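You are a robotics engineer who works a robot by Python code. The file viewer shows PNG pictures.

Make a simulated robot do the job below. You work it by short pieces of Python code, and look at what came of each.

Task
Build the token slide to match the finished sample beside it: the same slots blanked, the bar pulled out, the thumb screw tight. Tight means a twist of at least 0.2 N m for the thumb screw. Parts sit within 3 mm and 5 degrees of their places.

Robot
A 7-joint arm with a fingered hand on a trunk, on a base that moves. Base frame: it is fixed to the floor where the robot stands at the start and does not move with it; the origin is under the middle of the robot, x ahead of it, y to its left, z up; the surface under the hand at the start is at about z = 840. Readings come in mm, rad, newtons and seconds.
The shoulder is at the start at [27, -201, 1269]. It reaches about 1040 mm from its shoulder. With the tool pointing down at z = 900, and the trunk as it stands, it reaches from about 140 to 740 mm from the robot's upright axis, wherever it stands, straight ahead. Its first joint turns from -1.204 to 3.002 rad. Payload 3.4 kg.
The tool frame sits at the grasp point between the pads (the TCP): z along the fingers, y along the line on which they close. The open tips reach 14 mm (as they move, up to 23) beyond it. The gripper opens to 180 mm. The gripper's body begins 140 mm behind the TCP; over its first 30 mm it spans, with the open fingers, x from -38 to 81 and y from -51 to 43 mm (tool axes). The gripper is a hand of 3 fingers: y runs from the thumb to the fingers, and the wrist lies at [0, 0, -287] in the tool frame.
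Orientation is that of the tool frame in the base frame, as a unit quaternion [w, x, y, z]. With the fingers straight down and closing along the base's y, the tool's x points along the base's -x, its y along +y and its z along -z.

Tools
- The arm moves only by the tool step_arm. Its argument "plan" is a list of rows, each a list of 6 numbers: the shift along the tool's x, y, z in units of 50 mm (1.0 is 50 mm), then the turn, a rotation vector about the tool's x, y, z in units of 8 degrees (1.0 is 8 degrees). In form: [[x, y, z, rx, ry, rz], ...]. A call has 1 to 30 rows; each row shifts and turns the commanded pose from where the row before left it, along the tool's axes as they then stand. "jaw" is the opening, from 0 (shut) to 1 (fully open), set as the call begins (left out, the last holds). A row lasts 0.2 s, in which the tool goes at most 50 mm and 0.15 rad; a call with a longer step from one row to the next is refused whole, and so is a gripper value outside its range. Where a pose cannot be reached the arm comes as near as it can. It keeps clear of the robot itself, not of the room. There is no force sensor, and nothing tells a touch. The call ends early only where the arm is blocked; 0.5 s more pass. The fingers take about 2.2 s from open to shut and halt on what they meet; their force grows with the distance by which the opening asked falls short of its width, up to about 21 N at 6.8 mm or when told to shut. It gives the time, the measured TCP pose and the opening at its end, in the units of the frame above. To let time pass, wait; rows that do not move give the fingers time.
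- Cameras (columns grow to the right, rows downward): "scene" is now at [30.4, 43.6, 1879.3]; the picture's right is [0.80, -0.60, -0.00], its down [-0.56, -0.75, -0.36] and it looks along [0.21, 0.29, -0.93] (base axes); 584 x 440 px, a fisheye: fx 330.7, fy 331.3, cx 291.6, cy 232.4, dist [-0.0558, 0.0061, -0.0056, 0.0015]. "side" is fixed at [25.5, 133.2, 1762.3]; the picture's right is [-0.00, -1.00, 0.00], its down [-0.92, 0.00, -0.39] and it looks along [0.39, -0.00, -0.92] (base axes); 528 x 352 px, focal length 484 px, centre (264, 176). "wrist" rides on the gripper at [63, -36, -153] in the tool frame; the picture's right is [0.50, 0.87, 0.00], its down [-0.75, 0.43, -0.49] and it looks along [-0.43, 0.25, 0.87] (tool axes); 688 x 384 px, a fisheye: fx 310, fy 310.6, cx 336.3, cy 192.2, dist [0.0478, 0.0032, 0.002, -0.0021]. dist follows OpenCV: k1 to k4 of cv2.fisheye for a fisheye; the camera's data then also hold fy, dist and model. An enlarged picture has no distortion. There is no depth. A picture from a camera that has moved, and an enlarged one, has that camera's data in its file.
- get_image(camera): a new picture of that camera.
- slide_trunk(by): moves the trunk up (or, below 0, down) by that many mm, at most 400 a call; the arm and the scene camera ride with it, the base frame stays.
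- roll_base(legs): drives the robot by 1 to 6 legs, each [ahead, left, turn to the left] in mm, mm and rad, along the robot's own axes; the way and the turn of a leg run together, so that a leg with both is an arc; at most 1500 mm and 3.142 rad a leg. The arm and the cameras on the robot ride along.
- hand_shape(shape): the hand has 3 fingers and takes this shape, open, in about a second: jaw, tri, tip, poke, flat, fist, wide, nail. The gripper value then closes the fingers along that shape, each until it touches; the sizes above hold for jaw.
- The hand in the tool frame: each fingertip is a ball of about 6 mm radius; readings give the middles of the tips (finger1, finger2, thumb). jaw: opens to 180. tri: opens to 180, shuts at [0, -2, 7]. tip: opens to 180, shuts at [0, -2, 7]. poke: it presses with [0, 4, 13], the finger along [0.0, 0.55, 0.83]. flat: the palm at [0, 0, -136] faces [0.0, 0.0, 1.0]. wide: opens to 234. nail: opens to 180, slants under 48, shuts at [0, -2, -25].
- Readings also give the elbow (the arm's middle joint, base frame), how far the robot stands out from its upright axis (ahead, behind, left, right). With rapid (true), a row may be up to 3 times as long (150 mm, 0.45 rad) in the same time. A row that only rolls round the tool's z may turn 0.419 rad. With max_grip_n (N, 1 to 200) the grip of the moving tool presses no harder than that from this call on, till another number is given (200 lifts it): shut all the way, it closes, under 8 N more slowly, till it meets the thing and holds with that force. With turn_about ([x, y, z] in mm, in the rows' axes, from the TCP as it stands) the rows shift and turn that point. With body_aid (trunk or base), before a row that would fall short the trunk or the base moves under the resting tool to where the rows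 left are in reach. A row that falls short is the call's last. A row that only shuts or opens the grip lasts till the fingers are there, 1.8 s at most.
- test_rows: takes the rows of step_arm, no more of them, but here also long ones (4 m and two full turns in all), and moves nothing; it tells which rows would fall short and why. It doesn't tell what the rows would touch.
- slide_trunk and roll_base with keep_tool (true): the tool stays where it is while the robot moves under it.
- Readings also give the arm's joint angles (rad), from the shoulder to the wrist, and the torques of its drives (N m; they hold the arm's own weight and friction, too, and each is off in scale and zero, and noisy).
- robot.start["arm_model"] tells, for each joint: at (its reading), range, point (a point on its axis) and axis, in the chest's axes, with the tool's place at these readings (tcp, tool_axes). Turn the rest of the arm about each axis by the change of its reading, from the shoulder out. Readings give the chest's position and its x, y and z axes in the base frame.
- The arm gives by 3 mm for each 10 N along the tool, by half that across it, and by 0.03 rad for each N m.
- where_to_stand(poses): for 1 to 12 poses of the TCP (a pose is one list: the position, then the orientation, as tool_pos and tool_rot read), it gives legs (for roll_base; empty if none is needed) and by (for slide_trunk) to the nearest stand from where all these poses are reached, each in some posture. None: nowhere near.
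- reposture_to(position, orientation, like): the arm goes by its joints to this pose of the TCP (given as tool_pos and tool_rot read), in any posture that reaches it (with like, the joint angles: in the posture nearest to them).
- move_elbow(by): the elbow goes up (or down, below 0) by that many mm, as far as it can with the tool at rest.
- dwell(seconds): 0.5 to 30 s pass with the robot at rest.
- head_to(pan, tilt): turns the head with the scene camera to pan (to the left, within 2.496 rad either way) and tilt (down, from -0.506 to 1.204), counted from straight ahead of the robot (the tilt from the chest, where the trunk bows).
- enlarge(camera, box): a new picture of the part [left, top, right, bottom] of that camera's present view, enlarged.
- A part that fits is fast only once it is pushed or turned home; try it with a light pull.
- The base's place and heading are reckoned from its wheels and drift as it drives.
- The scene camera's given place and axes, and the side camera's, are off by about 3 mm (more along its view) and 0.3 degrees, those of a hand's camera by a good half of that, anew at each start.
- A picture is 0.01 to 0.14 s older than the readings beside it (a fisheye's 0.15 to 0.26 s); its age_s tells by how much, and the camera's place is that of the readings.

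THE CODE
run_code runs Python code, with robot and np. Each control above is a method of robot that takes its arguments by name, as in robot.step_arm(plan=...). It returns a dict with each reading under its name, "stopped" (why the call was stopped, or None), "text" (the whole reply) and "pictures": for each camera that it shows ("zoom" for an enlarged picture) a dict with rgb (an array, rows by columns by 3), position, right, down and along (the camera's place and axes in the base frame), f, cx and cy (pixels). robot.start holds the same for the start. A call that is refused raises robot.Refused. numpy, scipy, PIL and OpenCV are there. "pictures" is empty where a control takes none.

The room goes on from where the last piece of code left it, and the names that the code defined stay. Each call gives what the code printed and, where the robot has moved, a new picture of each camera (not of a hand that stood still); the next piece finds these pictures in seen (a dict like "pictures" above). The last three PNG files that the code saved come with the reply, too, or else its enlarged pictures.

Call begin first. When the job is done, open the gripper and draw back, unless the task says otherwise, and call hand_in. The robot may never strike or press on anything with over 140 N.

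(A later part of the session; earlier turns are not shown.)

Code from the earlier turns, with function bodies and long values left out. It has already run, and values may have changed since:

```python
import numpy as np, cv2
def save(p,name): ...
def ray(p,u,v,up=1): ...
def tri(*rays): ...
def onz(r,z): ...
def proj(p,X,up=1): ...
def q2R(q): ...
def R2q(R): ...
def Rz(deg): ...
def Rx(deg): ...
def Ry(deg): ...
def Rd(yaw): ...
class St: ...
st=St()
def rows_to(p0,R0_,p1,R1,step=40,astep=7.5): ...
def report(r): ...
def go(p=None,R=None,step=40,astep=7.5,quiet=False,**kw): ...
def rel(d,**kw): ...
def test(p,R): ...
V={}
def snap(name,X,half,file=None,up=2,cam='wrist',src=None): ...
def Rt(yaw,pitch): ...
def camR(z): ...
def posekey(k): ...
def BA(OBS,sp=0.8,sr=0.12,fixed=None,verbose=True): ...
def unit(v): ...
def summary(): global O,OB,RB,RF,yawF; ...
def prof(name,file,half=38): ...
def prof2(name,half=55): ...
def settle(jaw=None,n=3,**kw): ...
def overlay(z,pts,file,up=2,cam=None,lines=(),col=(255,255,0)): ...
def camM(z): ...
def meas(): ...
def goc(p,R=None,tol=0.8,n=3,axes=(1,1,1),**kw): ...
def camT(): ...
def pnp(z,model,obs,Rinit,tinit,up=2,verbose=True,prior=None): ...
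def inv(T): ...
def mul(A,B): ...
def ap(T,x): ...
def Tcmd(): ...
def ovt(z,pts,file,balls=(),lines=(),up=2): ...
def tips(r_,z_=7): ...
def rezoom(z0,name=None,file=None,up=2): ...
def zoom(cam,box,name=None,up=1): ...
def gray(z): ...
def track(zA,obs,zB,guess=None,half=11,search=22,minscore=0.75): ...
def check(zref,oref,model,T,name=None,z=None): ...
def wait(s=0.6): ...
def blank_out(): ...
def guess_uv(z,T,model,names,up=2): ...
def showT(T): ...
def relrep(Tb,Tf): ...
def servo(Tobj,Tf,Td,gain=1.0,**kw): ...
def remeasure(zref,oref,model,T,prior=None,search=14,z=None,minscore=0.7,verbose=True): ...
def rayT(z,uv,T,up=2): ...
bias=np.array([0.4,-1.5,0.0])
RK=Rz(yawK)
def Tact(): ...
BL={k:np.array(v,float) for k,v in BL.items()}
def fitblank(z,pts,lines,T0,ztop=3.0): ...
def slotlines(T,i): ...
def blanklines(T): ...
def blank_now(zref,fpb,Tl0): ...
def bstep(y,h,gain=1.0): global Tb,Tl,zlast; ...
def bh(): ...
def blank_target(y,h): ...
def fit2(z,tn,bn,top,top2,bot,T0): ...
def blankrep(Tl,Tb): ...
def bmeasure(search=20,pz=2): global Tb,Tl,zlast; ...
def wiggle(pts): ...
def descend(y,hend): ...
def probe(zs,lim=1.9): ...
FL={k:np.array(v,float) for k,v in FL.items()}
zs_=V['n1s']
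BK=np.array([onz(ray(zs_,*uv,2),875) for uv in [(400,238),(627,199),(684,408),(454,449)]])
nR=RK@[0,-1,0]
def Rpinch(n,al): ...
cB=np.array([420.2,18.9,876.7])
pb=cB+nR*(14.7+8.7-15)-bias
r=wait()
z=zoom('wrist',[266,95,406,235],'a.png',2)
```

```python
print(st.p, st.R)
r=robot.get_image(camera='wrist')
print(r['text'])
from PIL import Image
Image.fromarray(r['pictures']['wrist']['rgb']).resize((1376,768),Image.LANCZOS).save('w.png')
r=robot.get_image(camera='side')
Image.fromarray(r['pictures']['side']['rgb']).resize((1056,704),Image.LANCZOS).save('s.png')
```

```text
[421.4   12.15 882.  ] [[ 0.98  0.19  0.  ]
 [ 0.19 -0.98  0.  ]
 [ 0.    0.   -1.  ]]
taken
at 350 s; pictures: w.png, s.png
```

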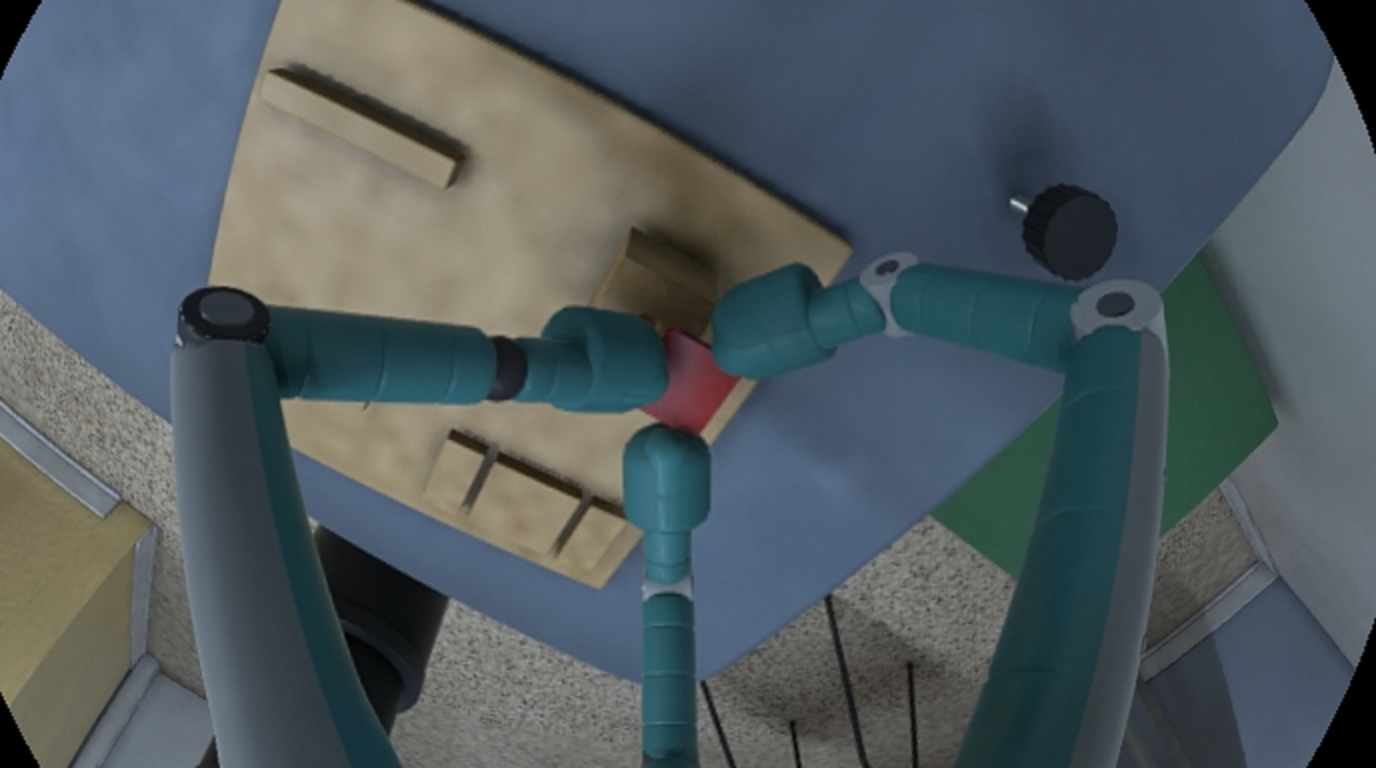

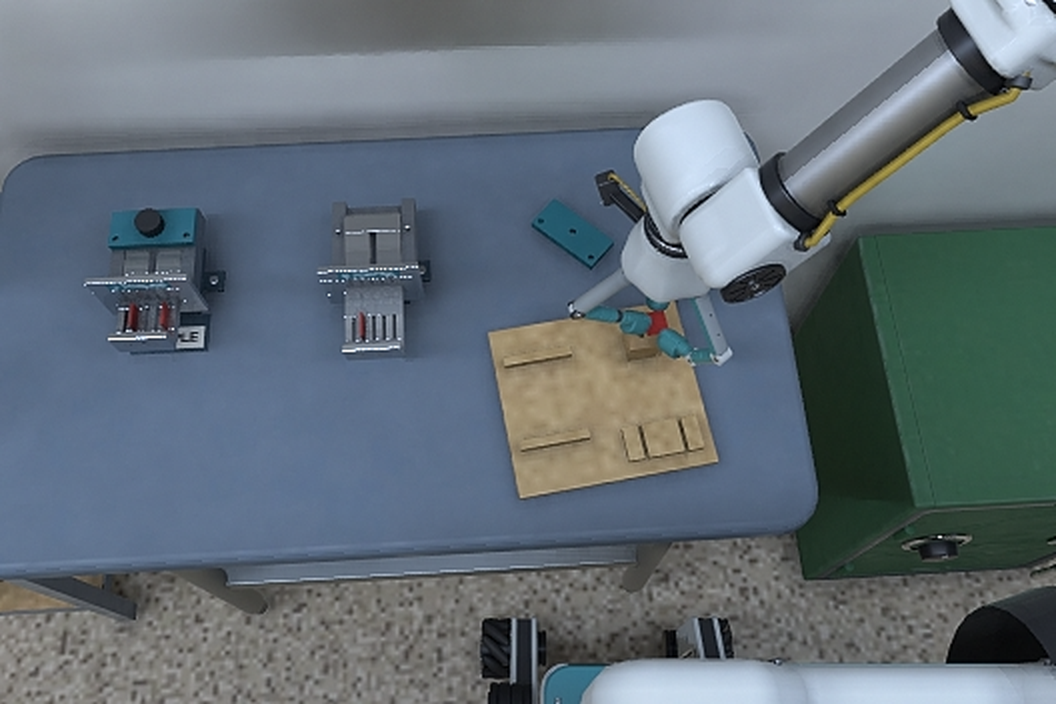

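```python
print(cB, RK, nR)
print(FL)
print(BL)
wait(0.6)
z=zoom('wrist',[266,95,406,235],'z.png',2); V['n6']=z
print(z['rgb'].shape, z['f'], z['cx'], z['cy'])
print(meas())
Ti=inv(Tact())
h=14.7
pts={}
for n,(a,b) in dict(pp=(1,1),pm=(1,-1),mm=(-1,-1),mp=(-1,1)).items():
    X=np.array([cB[0],cB[1],876.7])+RK@np.array([a*h,b*h,0])
    pts[n]=ap(Ti,X); pts[n+'0']=ap(Ti,X-[0,0,29.7])
lines=[(pts[a],pts[b]) for a,b in [('pp','pm'),('pm','mm'),('mm','mp'),('mp','pp'),('pp','pp0'),('pm','pm0'),('mm','mm0'),('mp','mp0')]]
ovt(z,pts,'o.png',lines=lines)
print(pts)
```

```text
[420.2  18.9 876.7] [[ 0.98 -0.19  0.  ]
 [ 0.19  0.98  0.  ]
 [ 0.    0.    1.  ]] [ 0.19 -0.98  0.  ]
{'a': array([12. , 10.9,  0. ]), 'b': array([-12. ,  10.9,   0. ]), 'c': array([-12. ,  -9.4,   0. ]), 'd': array([-10.5, -10.9,   0. ]), 'e': array([ 10.5, -10.9,   0. ]), 'f': array([12. , -9.4,  0. ])}
{'tn': array([12.05, -1.2 ,  0.  ]), 'tf': array([-12.05,  -1.2 ,   0.  ]), 'bn': array([12.05, -1.2 , 20.  ]), 'bf': array([-11.9,  -1.2,  21.5]), 'bn2': array([12.05,  1.2 , 20.  ]), 'tn2': array([12.05,  1.2 ,  0.  ]), 'tf2': array([-12.05,   1.2 ,   0.  ]), 'bf2': array([-11.9,   1.2,  21.5]), 'en': array([10.5, -1.2, 21.5]), 'ef': array([-10.5,  -1.2,  21.5]), 'en2': array([10.5,  1.2, 21.5]), 'ef2': array([-10.5,   1.2,  21.5])}
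(688, 688, 3) 1458.3 345.1 479.7
(array([422.6,  10.1, 880.2]), array([[ 0.98,  0.19, -0.  ],
       [ 0.19, -0.98,  0.  ],
       [-0.  , -0.  , -1.  ]]))
{'pp': array([ 14.71, -23.09,   5.3 ]), 'pp0': array([ 14.71, -23.09,  35.  ]), 'pm': array([14.7 ,  6.31,  5.3 ]), 'pm0': array([14.7 ,  6.31, 35.  ]), 'mm': array([-14.7 ,   6.29,   5.3 ]), 'mm0': array([-14.7 ,   6.29,  35.  ]), 'mp': array([-14.69, -23.11,   5.3 ]), 'mp0': array([-14.69, -23.11,  35.  ])}
at 353 s; pictures: scene, wrist, side, z.png, o.png
```

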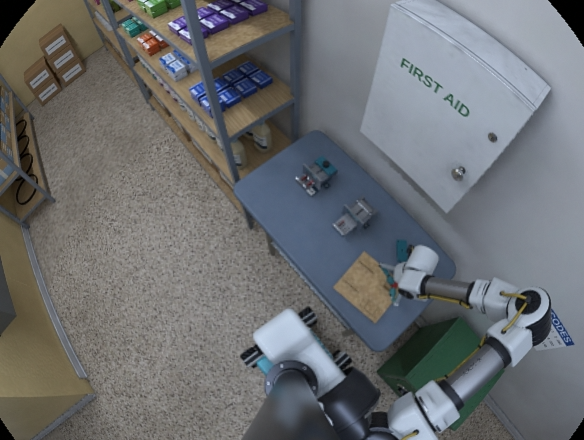

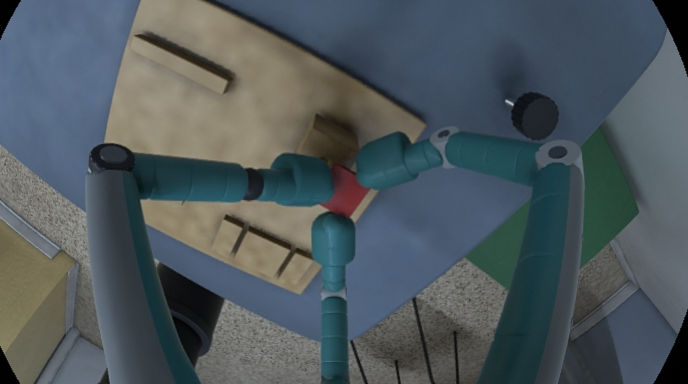

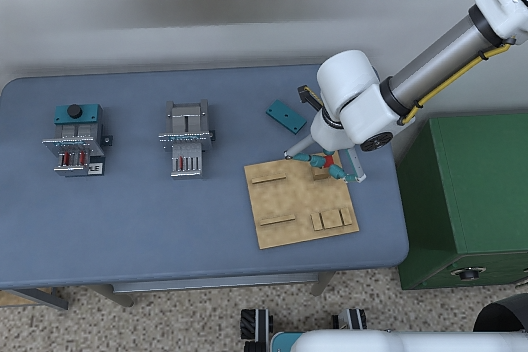

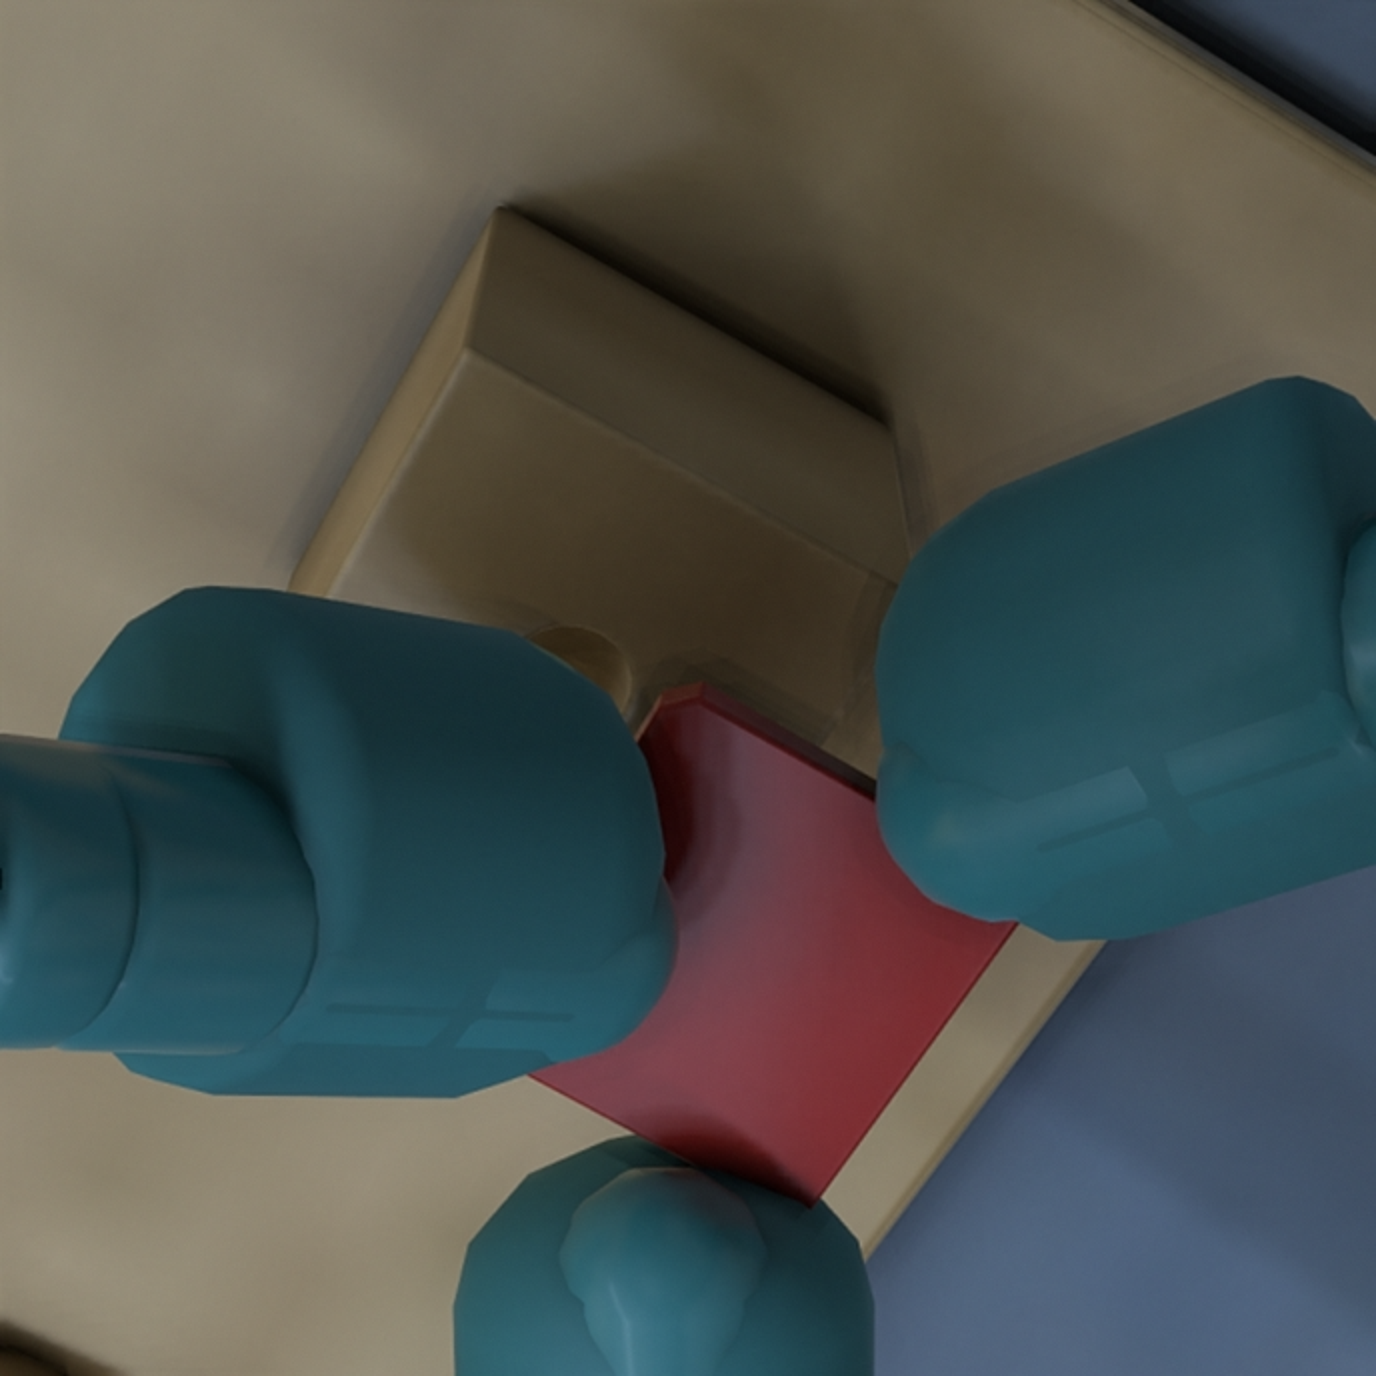

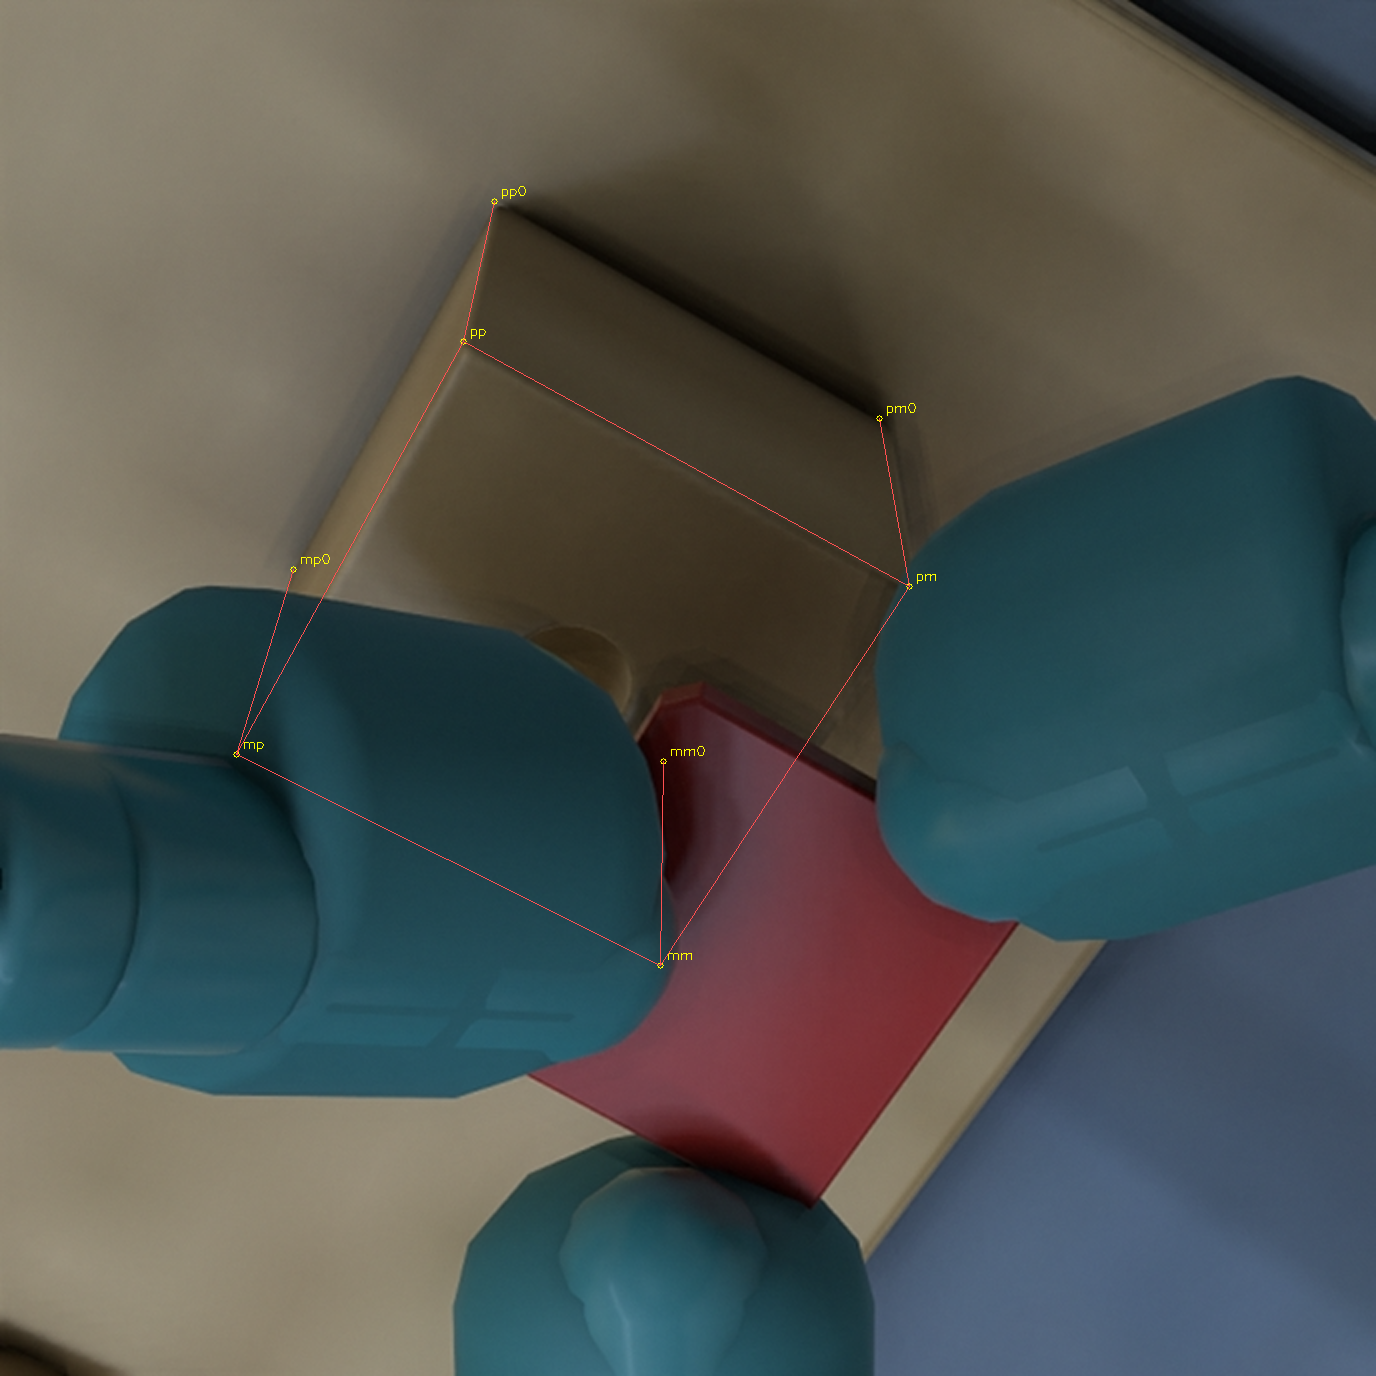

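```python
I3=(np.eye(3),np.zeros(3))
print(I3)
# block corners in tool frame, on their planes
def onzt(uv,zt,z=z): 
    o,d=rayT(z,uv,I3); return o+d*(zt-o[2])/d[2]
zt=882-876.7
print('pp',onzt((466,349),zt),'pp0',onzt((498,208),zt+29.7),'pm0',onzt((892,430),zt+29.7),'edge',onzt((338,598),zt),onzt((895,587),zt))
for zb in [-19,-20,-21]:
    print(zb,'f',onzt((702,700),zb),'e',onzt((660,710),zb),'b',onzt((813,1207),zb),'plain edge',onzt((1017,924),zb),'side-',onzt((529,1075),zb),'side+',onzt((876,803),zb))
print(st.last['text'])
```

```text
(array([[1., 0., 0.],
       [0., 1., 0.],
       [0., 0., 1.]]), array([0., 0., 0.]))
pp [ 14.4  -22.75   5.3 ] pp0 [ 14.43 -22.63  35.  ] pm0 [14.44  7.48 35.  ] edge [ -2.6  -22.27   5.3 ] [14.26  5.65  5.3 ]
-19 f [ 11.85  -6.12 -19.  ] e [ 10.31  -7.69 -19.  ] b [-11.83  14.73 -19.  ] plain edge [  8.95  14.75 -19.  ] side- [-12.12  -3.12 -19.  ] side+ [ 11.3    4.56 -19.  ]
-20 f [ 12.24  -6.35 -20.  ] e [ 10.71  -7.91 -20.  ] b [-11.27  14.35 -20.  ] plain edge [  9.36  14.37 -20.  ] side- [-11.55  -3.37 -20.  ] side+ [ 11.69   4.25 -20.  ]
-21 f [ 12.63  -6.59 -21.  ] e [ 11.11  -8.13 -21.  ] b [-10.7   13.96 -21.  ] plain edge [  9.77  13.98 -21.  ] side- [-10.98  -3.62 -21.  ] side+ [ 12.08   3.94 -21.  ]
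t: 353.1
tool_pos: [422.6, 10.1, 880.2]
tool_rot: [-0.001, 0.995, 0.097, -0.002]
gripper_width: 16.8
shape: nail
fingertips: [[17.0, 8.2, -24.3], [-17.6, 8.2, -25.3], [-0.1, -8.1, -27.2]]
joint angles: [1.873, 0.101, -2.491, 2.07, 1.41, -0.656, -3.007]
joint torques: [23.67, 1.59, 5.57, -1.18, -0.63, 0.09, -0.07]
elbow: [395.7, -220.7, 1452.5]
trunk travel left (down, up): [-472.0, 71.0]
robot x, y, heading: [1.0, -4.2, 0.0]
stands out: [511.0, 256.0, 239.0, 302.0]
chest position: [5.2, -2.9, 1366.0]
chest axes: [[1.0, 0.0, -0.0056], [0.0, 1.0, 0.0022], [0.0056, -0.0022, 1.0]]
head pan, tilt: [0.932, 1.201]
at 353 s; pictures: none, as the robot has not moved
```

```python
go(st.p+nR*1.3+[0,0,-14],step=7); wait(0.6)
z=rezoom(V['n6'],'n7','z.png'); print(meas())
```

```text
t 356.3 cmd [421.65  10.88 868.  ] meas-cmd [ 0.25 -1.58 -0.4 ] rot err deg [0.09 0.24 0.14] w 16.8 stop None
(array([421.7,   9.4, 867.8]), array([[ 0.98,  0.19, -0.  ],
       [ 0.19, -0.98,  0.  ],
       [-0.  , -0.  , -1.  ]]))
at 357 s; pictures: scene, wrist, side, z.png
```

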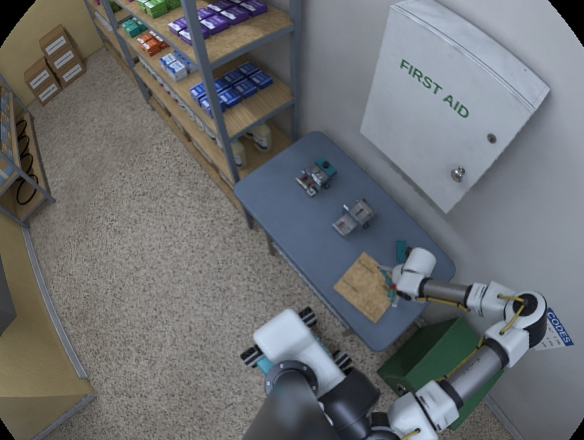

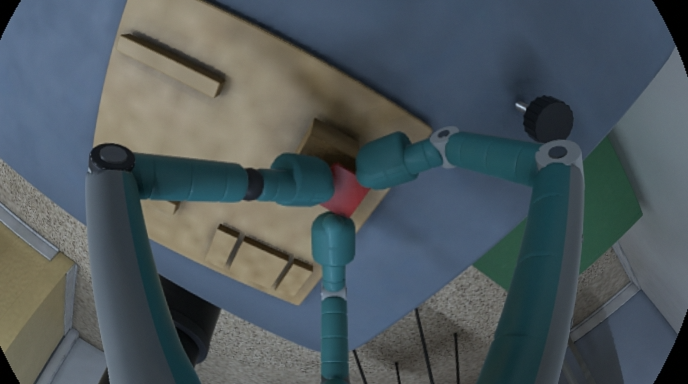

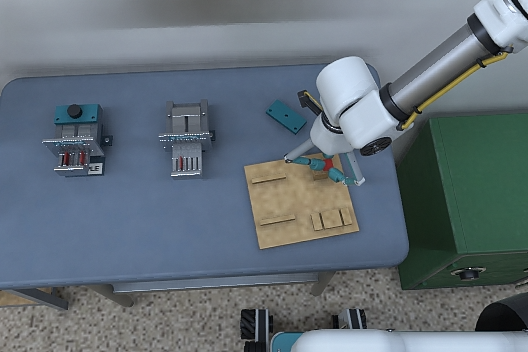

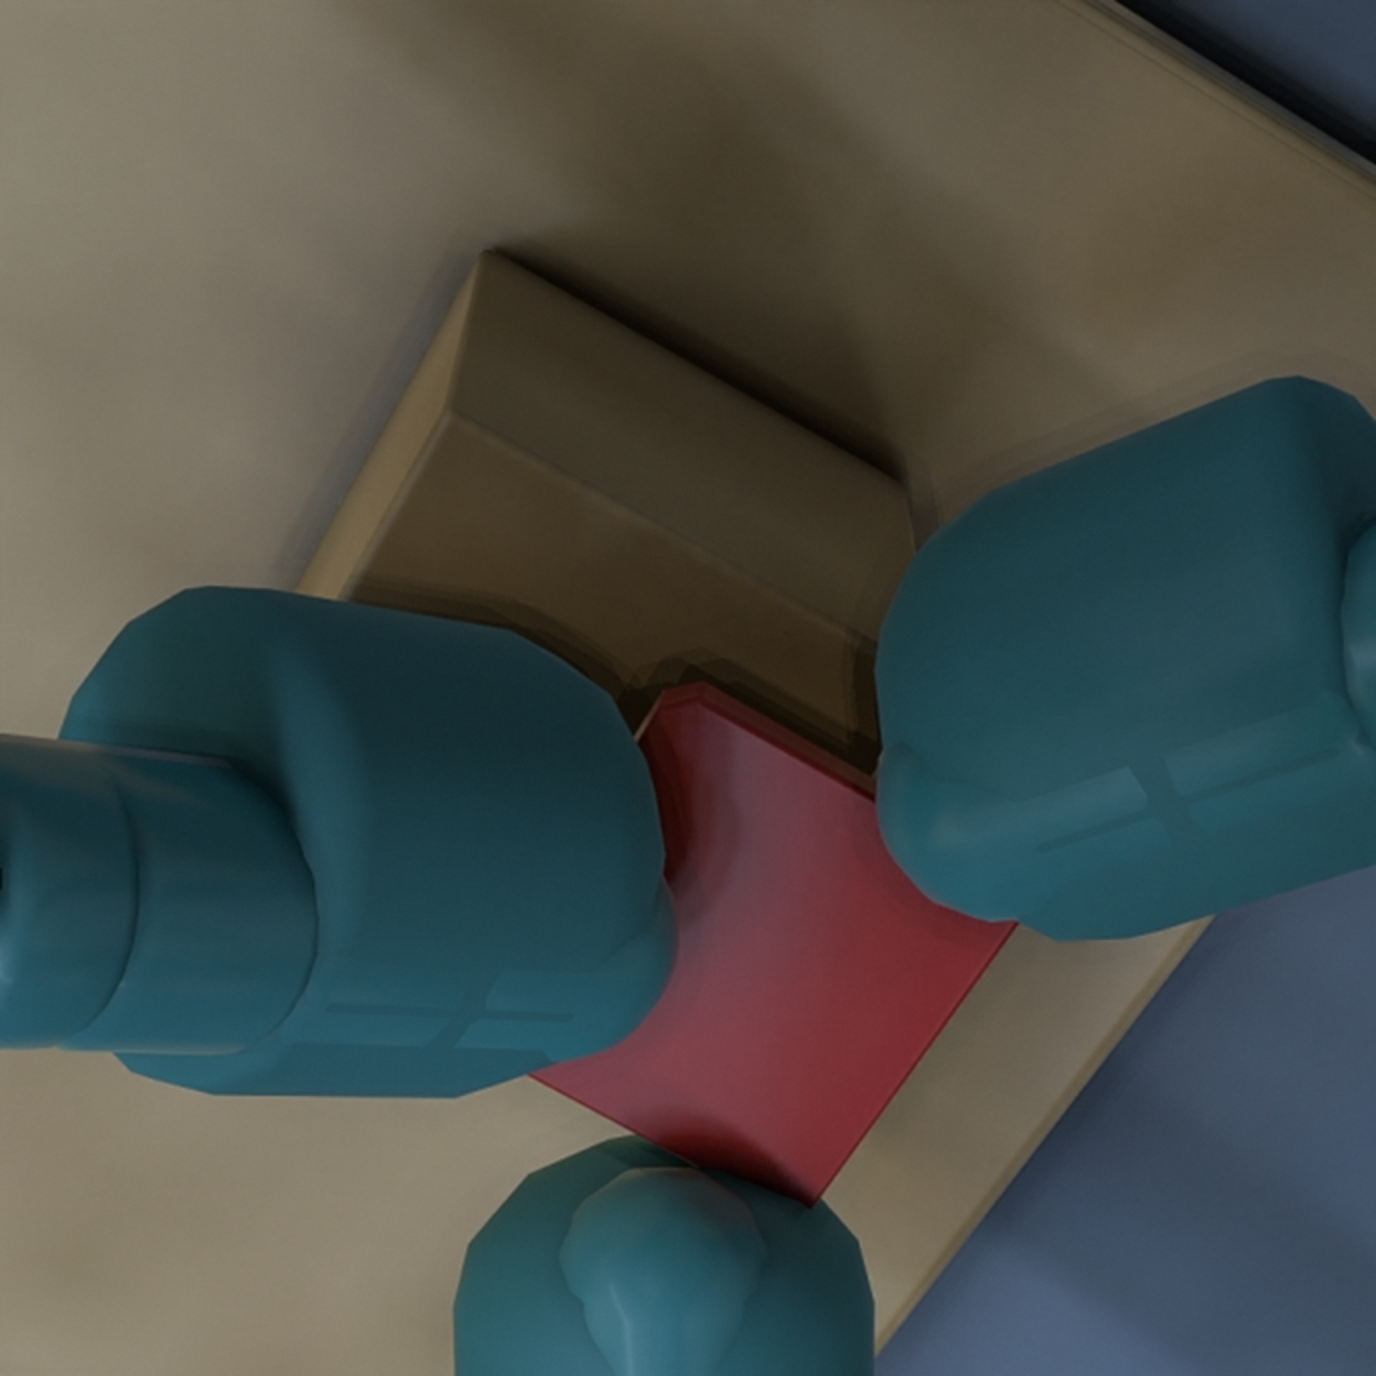

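```python
d_=np.array([0,1.3,14.])
for n,a,b in [('pp',(466,349),(450,411)),('pp0',(498,208),(484,251)),('pm0',(892,430),(908,487))]:
    o1,d1=rayT(V['n6'],a,I3); o2,d2=rayT(V['n7'],b,I3)
    X,e=tri((o1-d_,d1),(o2,d2)); print(n,X,e)
for zt in [-7.7,-8.7,-9.7]:
    print(zt,onzt((450,411),zt,V['n7']),onzt((484,251),zt+30,V['n7']),onzt((908,487),zt+30,V['n7']),onzt((875,645),zt,V['n7']))
```

```text
pp [  3.26 -20.26  27.17] [0.54 0.54]
pp0 [  0.43 -19.38  74.18] [0.44 0.44]
pm0 [14.04  7.42 24.35] [0.66 0.66]
-7.7 [ 15.14 -23.11  -7.7 ] [ 15.05 -23.11  22.3 ] [15.1   7.35 22.3 ] [14.95  2.99 -7.7 ]
-8.7 [ 15.48 -23.21  -8.7 ] [ 15.33 -23.19  21.3 ] [15.38  7.09 21.3 ] [15.29  2.71 -8.7 ]
-9.7 [ 15.81 -23.31  -9.7 ] [ 15.61 -23.27  20.3 ] [15.66  6.84 20.3 ] [15.63  2.44 -9.7 ]
at 357 s; pictures: none, as the robot has not moved
```

```python
go(st.p+nR*0.8+[0,0,-5.5],step=3); wait(0.6)
z=rezoom(V['n6'],'n8','z.png'); print(st.last['fingertips'],st.last['joint torques'])
go(st.p+[0,0,-1.7],step=1); wait(0.6)
z=rezoom(V['n6'],'n9','z2.png'); print(st.last['fingertips'],st.last['joint torques'])
```

```text
t 359.8 cmd [421.8   10.09 862.5 ] meas-cmd [ 0.5  -1.99 -1.  ] rot err deg [0.09 0.24 0.14] w 16.8 stop None
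[[17.0, 8.2, -24.3], [-17.6, 8.2, -25.3], [-0.1, -8.1, -27.2]] [23.63, 1.83, 6.04, -0.54, -0.62, -0.01, -0.01]
t 361.9 cmd [421.8   10.09 860.8 ] meas-cmd [ 1.1  -1.59 -0.4 ] rot err deg [0.09 0.24 0.14] w 16.9 stop None
[[17.0, 8.2, -24.3], [-17.6, 8.2, -25.3], [-0.1, -8.1, -27.2]] [23.28, 1.8, 5.46, -1.17, -0.61, 0.03, 0.07]
at 363 s; pictures: scene, wrist, side, z.png, z2.png
```

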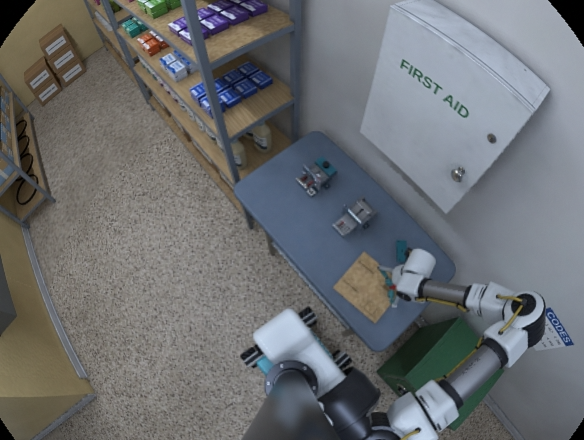

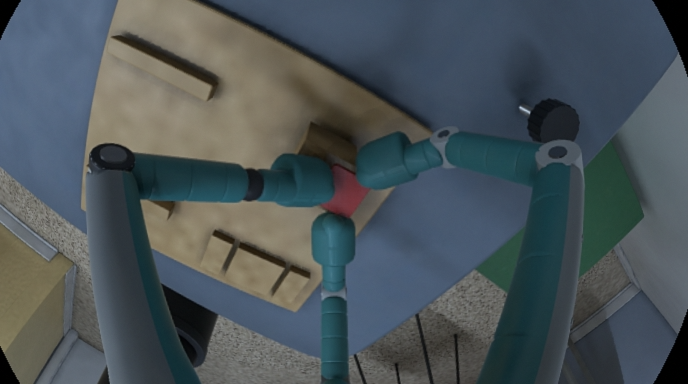

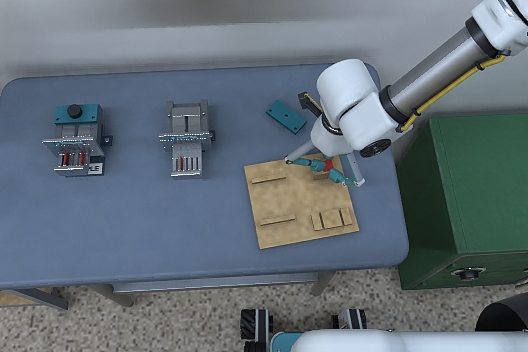

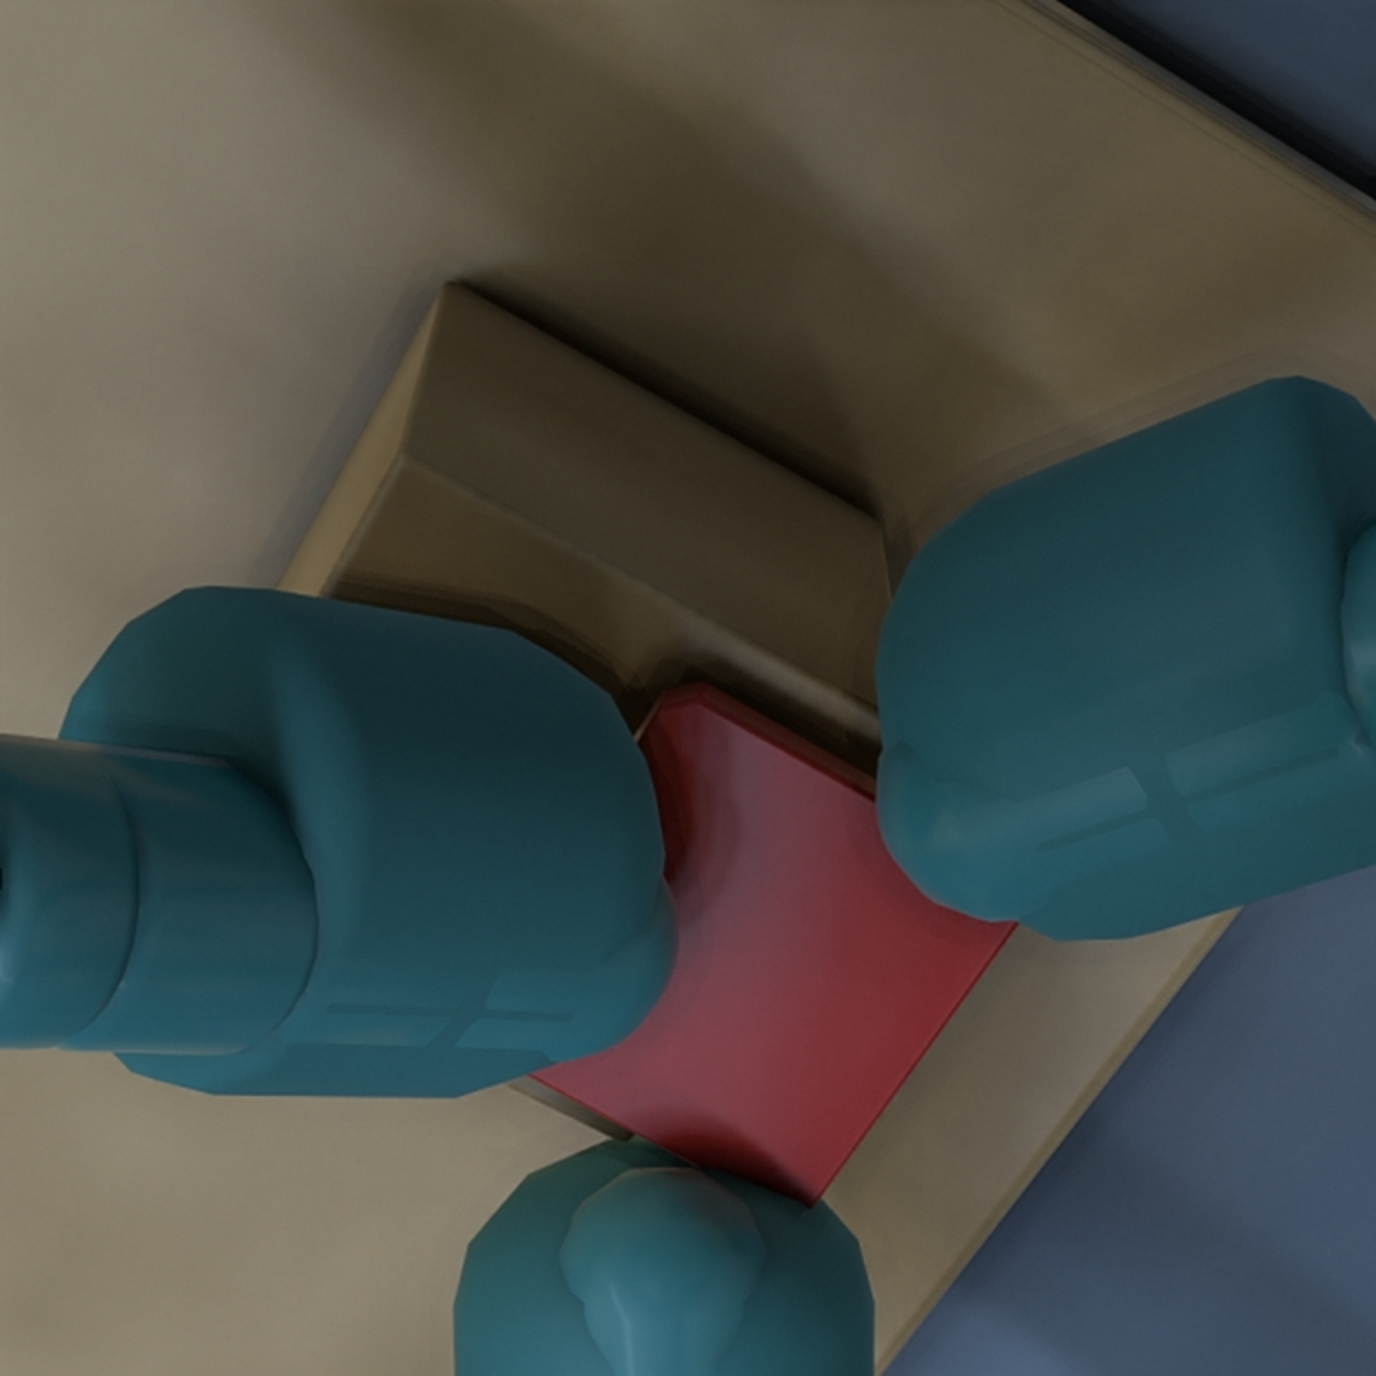

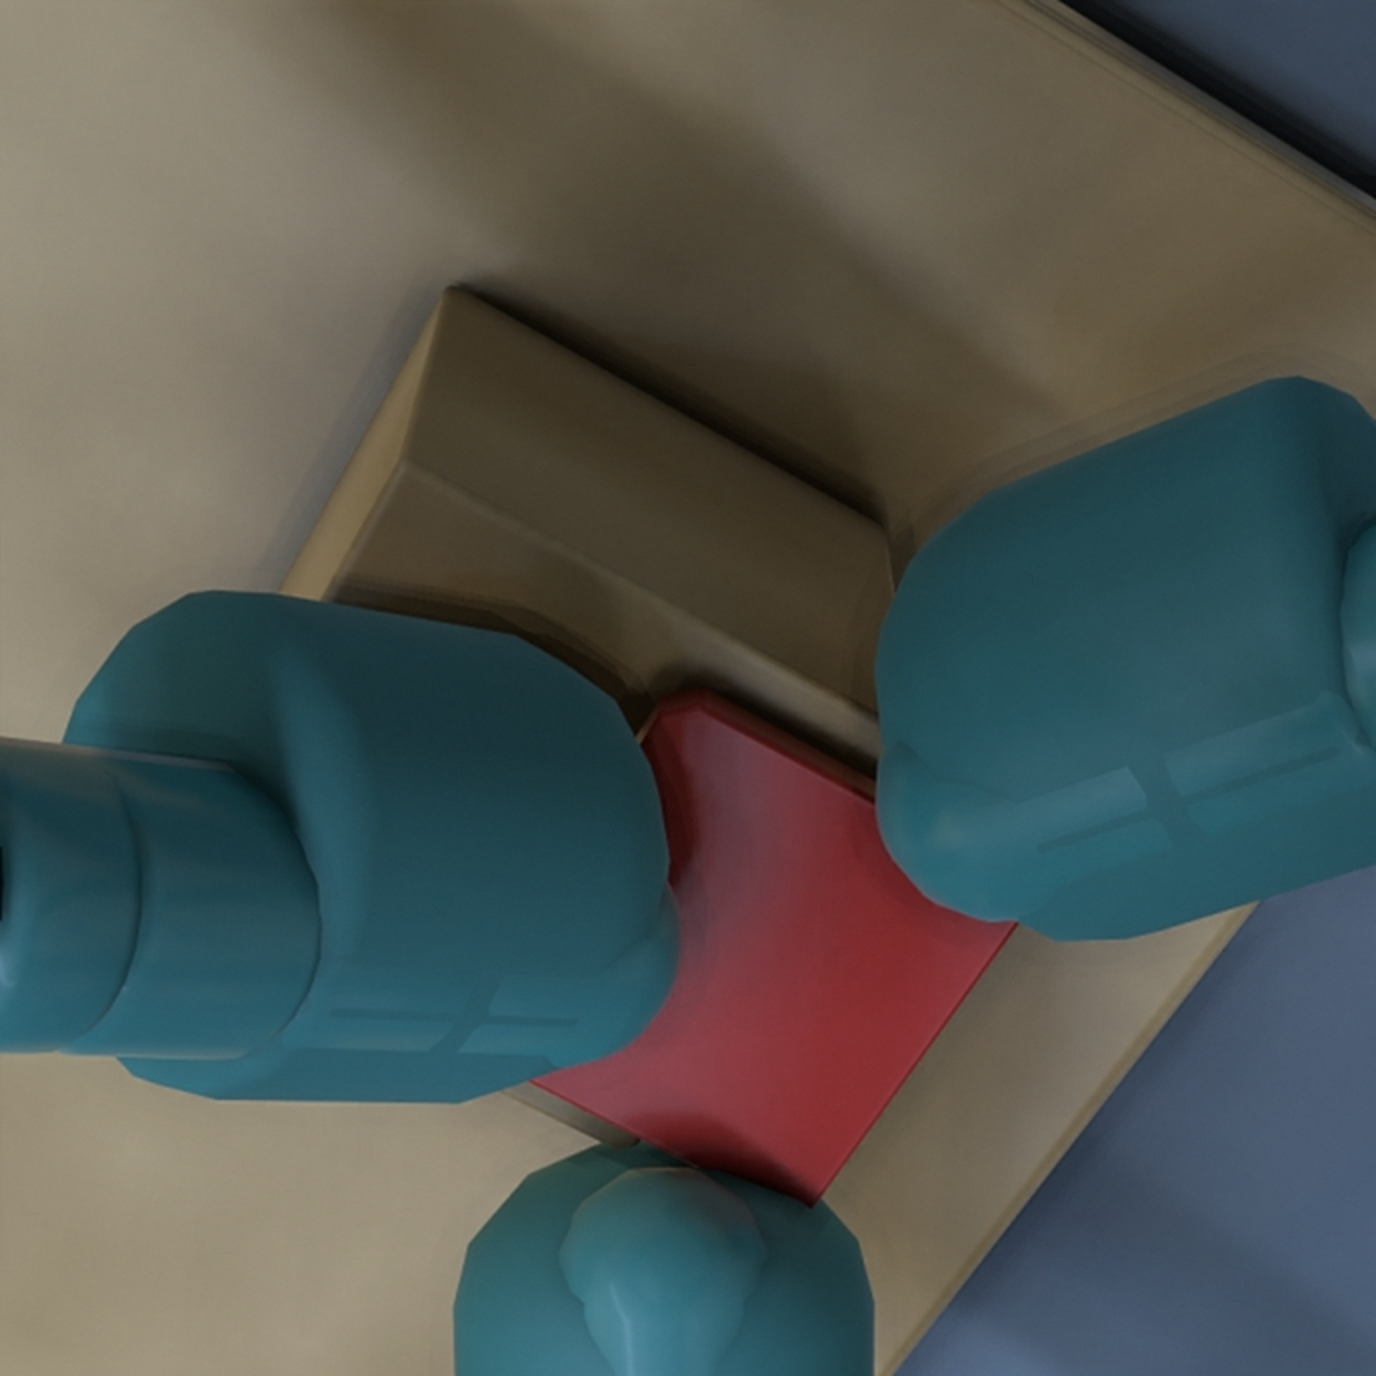

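```python
for zt in [-16,-17]:
    print(zt,onzt((403,463),zt,V['n9']),onzt((636,1143),zt,V['n9']),onzt((884,523),zt+30,V['n9']),onzt((813,1207),zt-2.5,V['n9']),onzt((702,706),zt-2.5,V['n9']))
```

```text
-16 [ 14.41 -24.69 -16.  ] [-14.77   5.   -16.  ] [14.73  5.2  14.  ] [-12.12  14.93 -18.5 ] [ 11.37  -5.84 -18.5 ]
-17 [ 14.77 -24.79 -17.  ] [-14.2   4.7 -17. ] [15.03  4.95 13.  ] [-11.55  14.54 -19.5 ] [ 11.76  -6.07 -19.5 ]
at 363 s; pictures: none, as the robot has not moved
```

```python
go(st.p-nR*1.3+[0,0,0.3],step=1); wait(0.6)
z=rezoom(V['n6'],'n10','z.png'); print(st.last['fingertips'],st.last['joint torques'])
```

```text
t 363.5 cmd [421.55  11.37 861.1 ] meas-cmd [ 0.25 -1.37 -1.1 ] rot err deg [0.1  0.13 0.14] w 16.8 stop None
[[17.0, 8.2, -24.3], [-17.6, 8.2, -25.3], [-0.1, -8.1, -27.2]] [24.55, 0.8, 6.23, -0.38, -0.58, 0.07, 0.05]
at 364 s; pictures: scene, wrist, side, z.png
```

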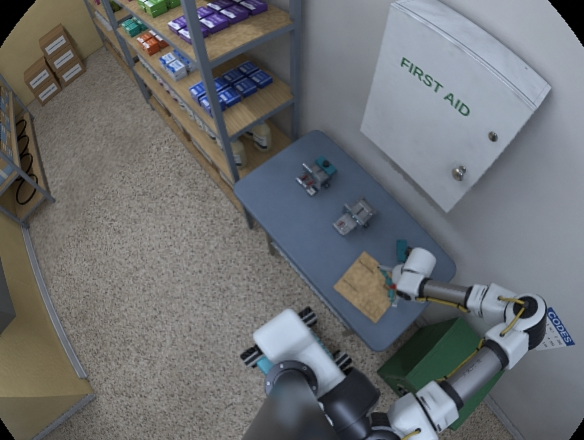

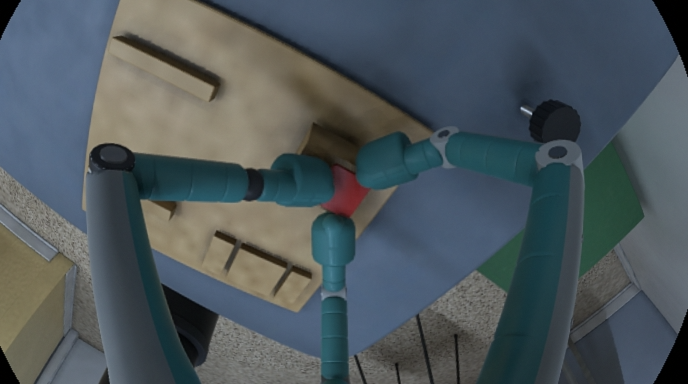

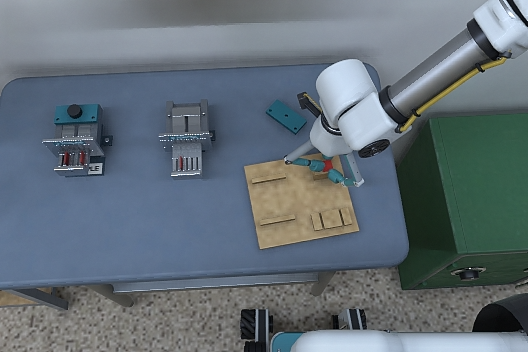

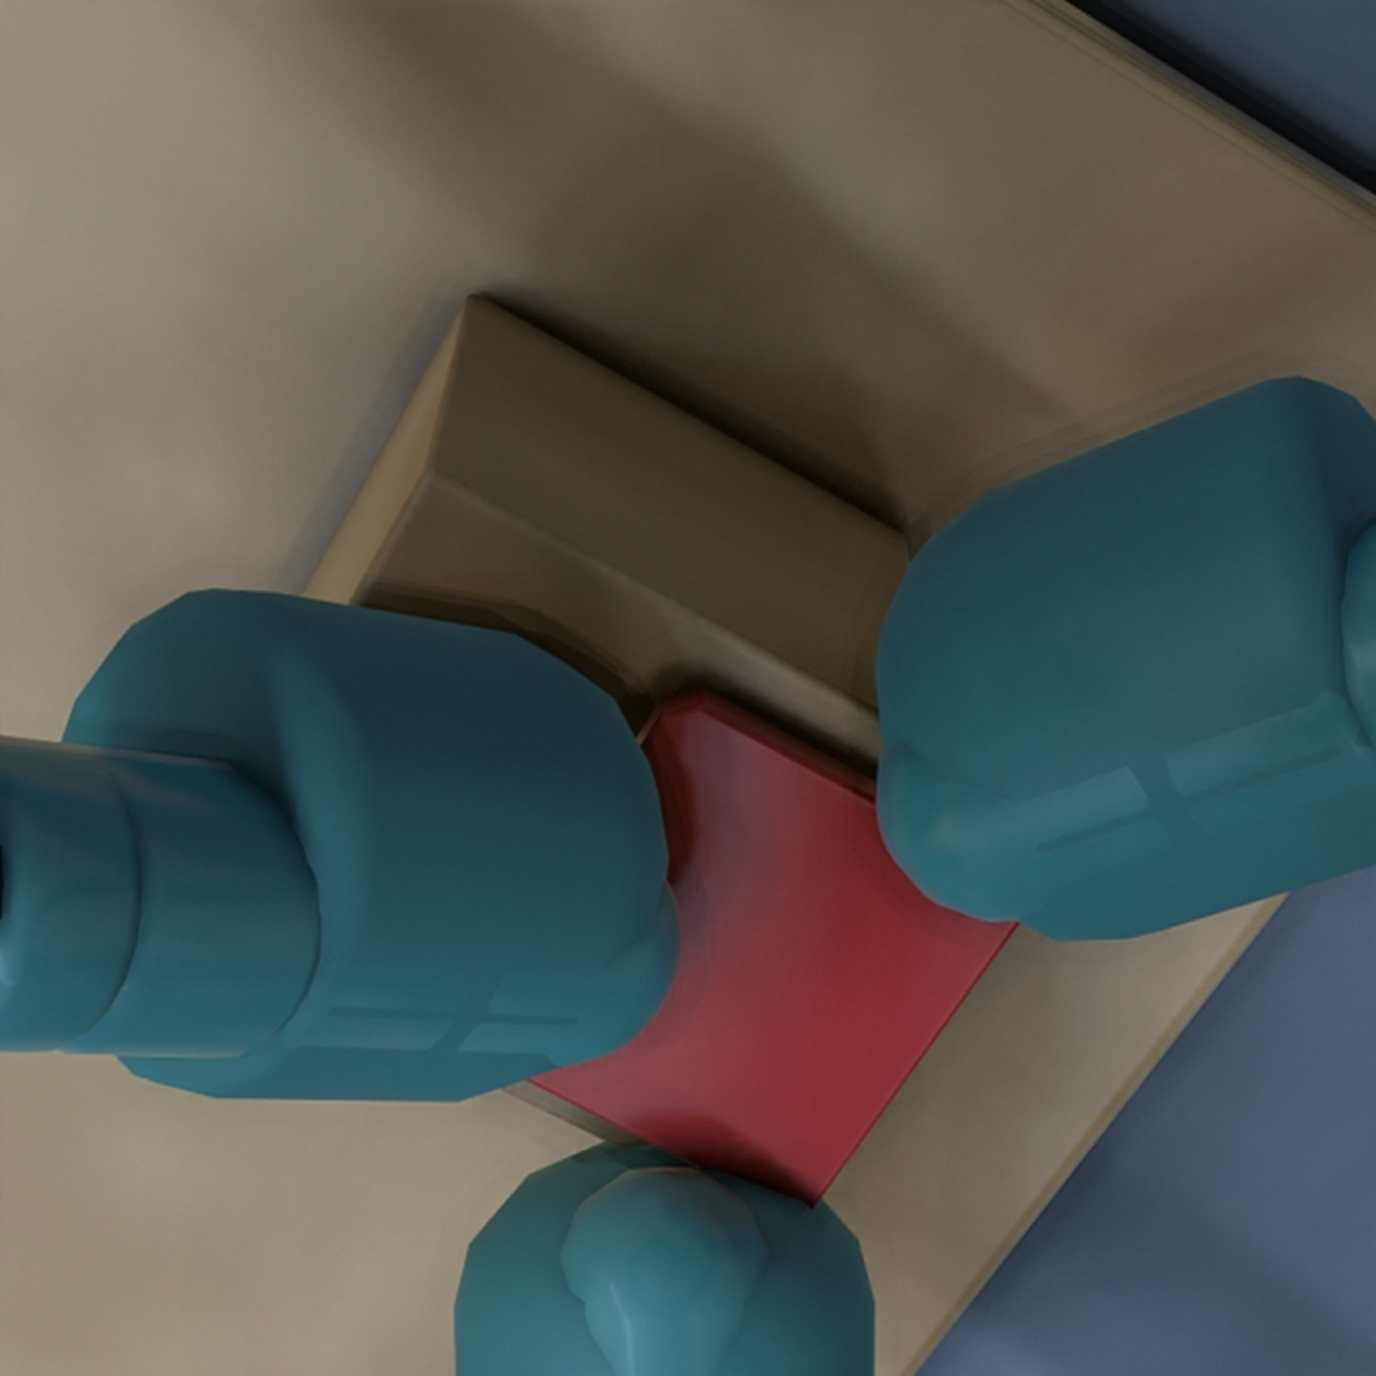

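```python
print(onzt((432,473),-17,V['n10']),onzt((905,536),13,V['n10']))
settle(0.125,4); wait(0.6)
z=rezoom(V['n6'],'n11','z.png'); print(st.last['gripper_width'],st.last['fingertips'])
settle(0.2,4); wait(0.6)
z=rezoom(V['n6'],'n12','z2.png'); print(st.last['gripper_width'],st.last['fingertips'])
```

```text
[ 15.02 -23.31 -17.  ] [14.95  6.5  13.  ]
23.7 [[16.9, 8.9, -24.3], [-16.6, 9.4, -24.2], [0.1, -17.7, -25.0]]
36.6 [[21.7, 12.1, -24.9], [-20.3, 12.0, -24.4], [0.1, -24.2, -24.7]]
at 368 s; pictures: scene, wrist, side, z.png, z2.png
```

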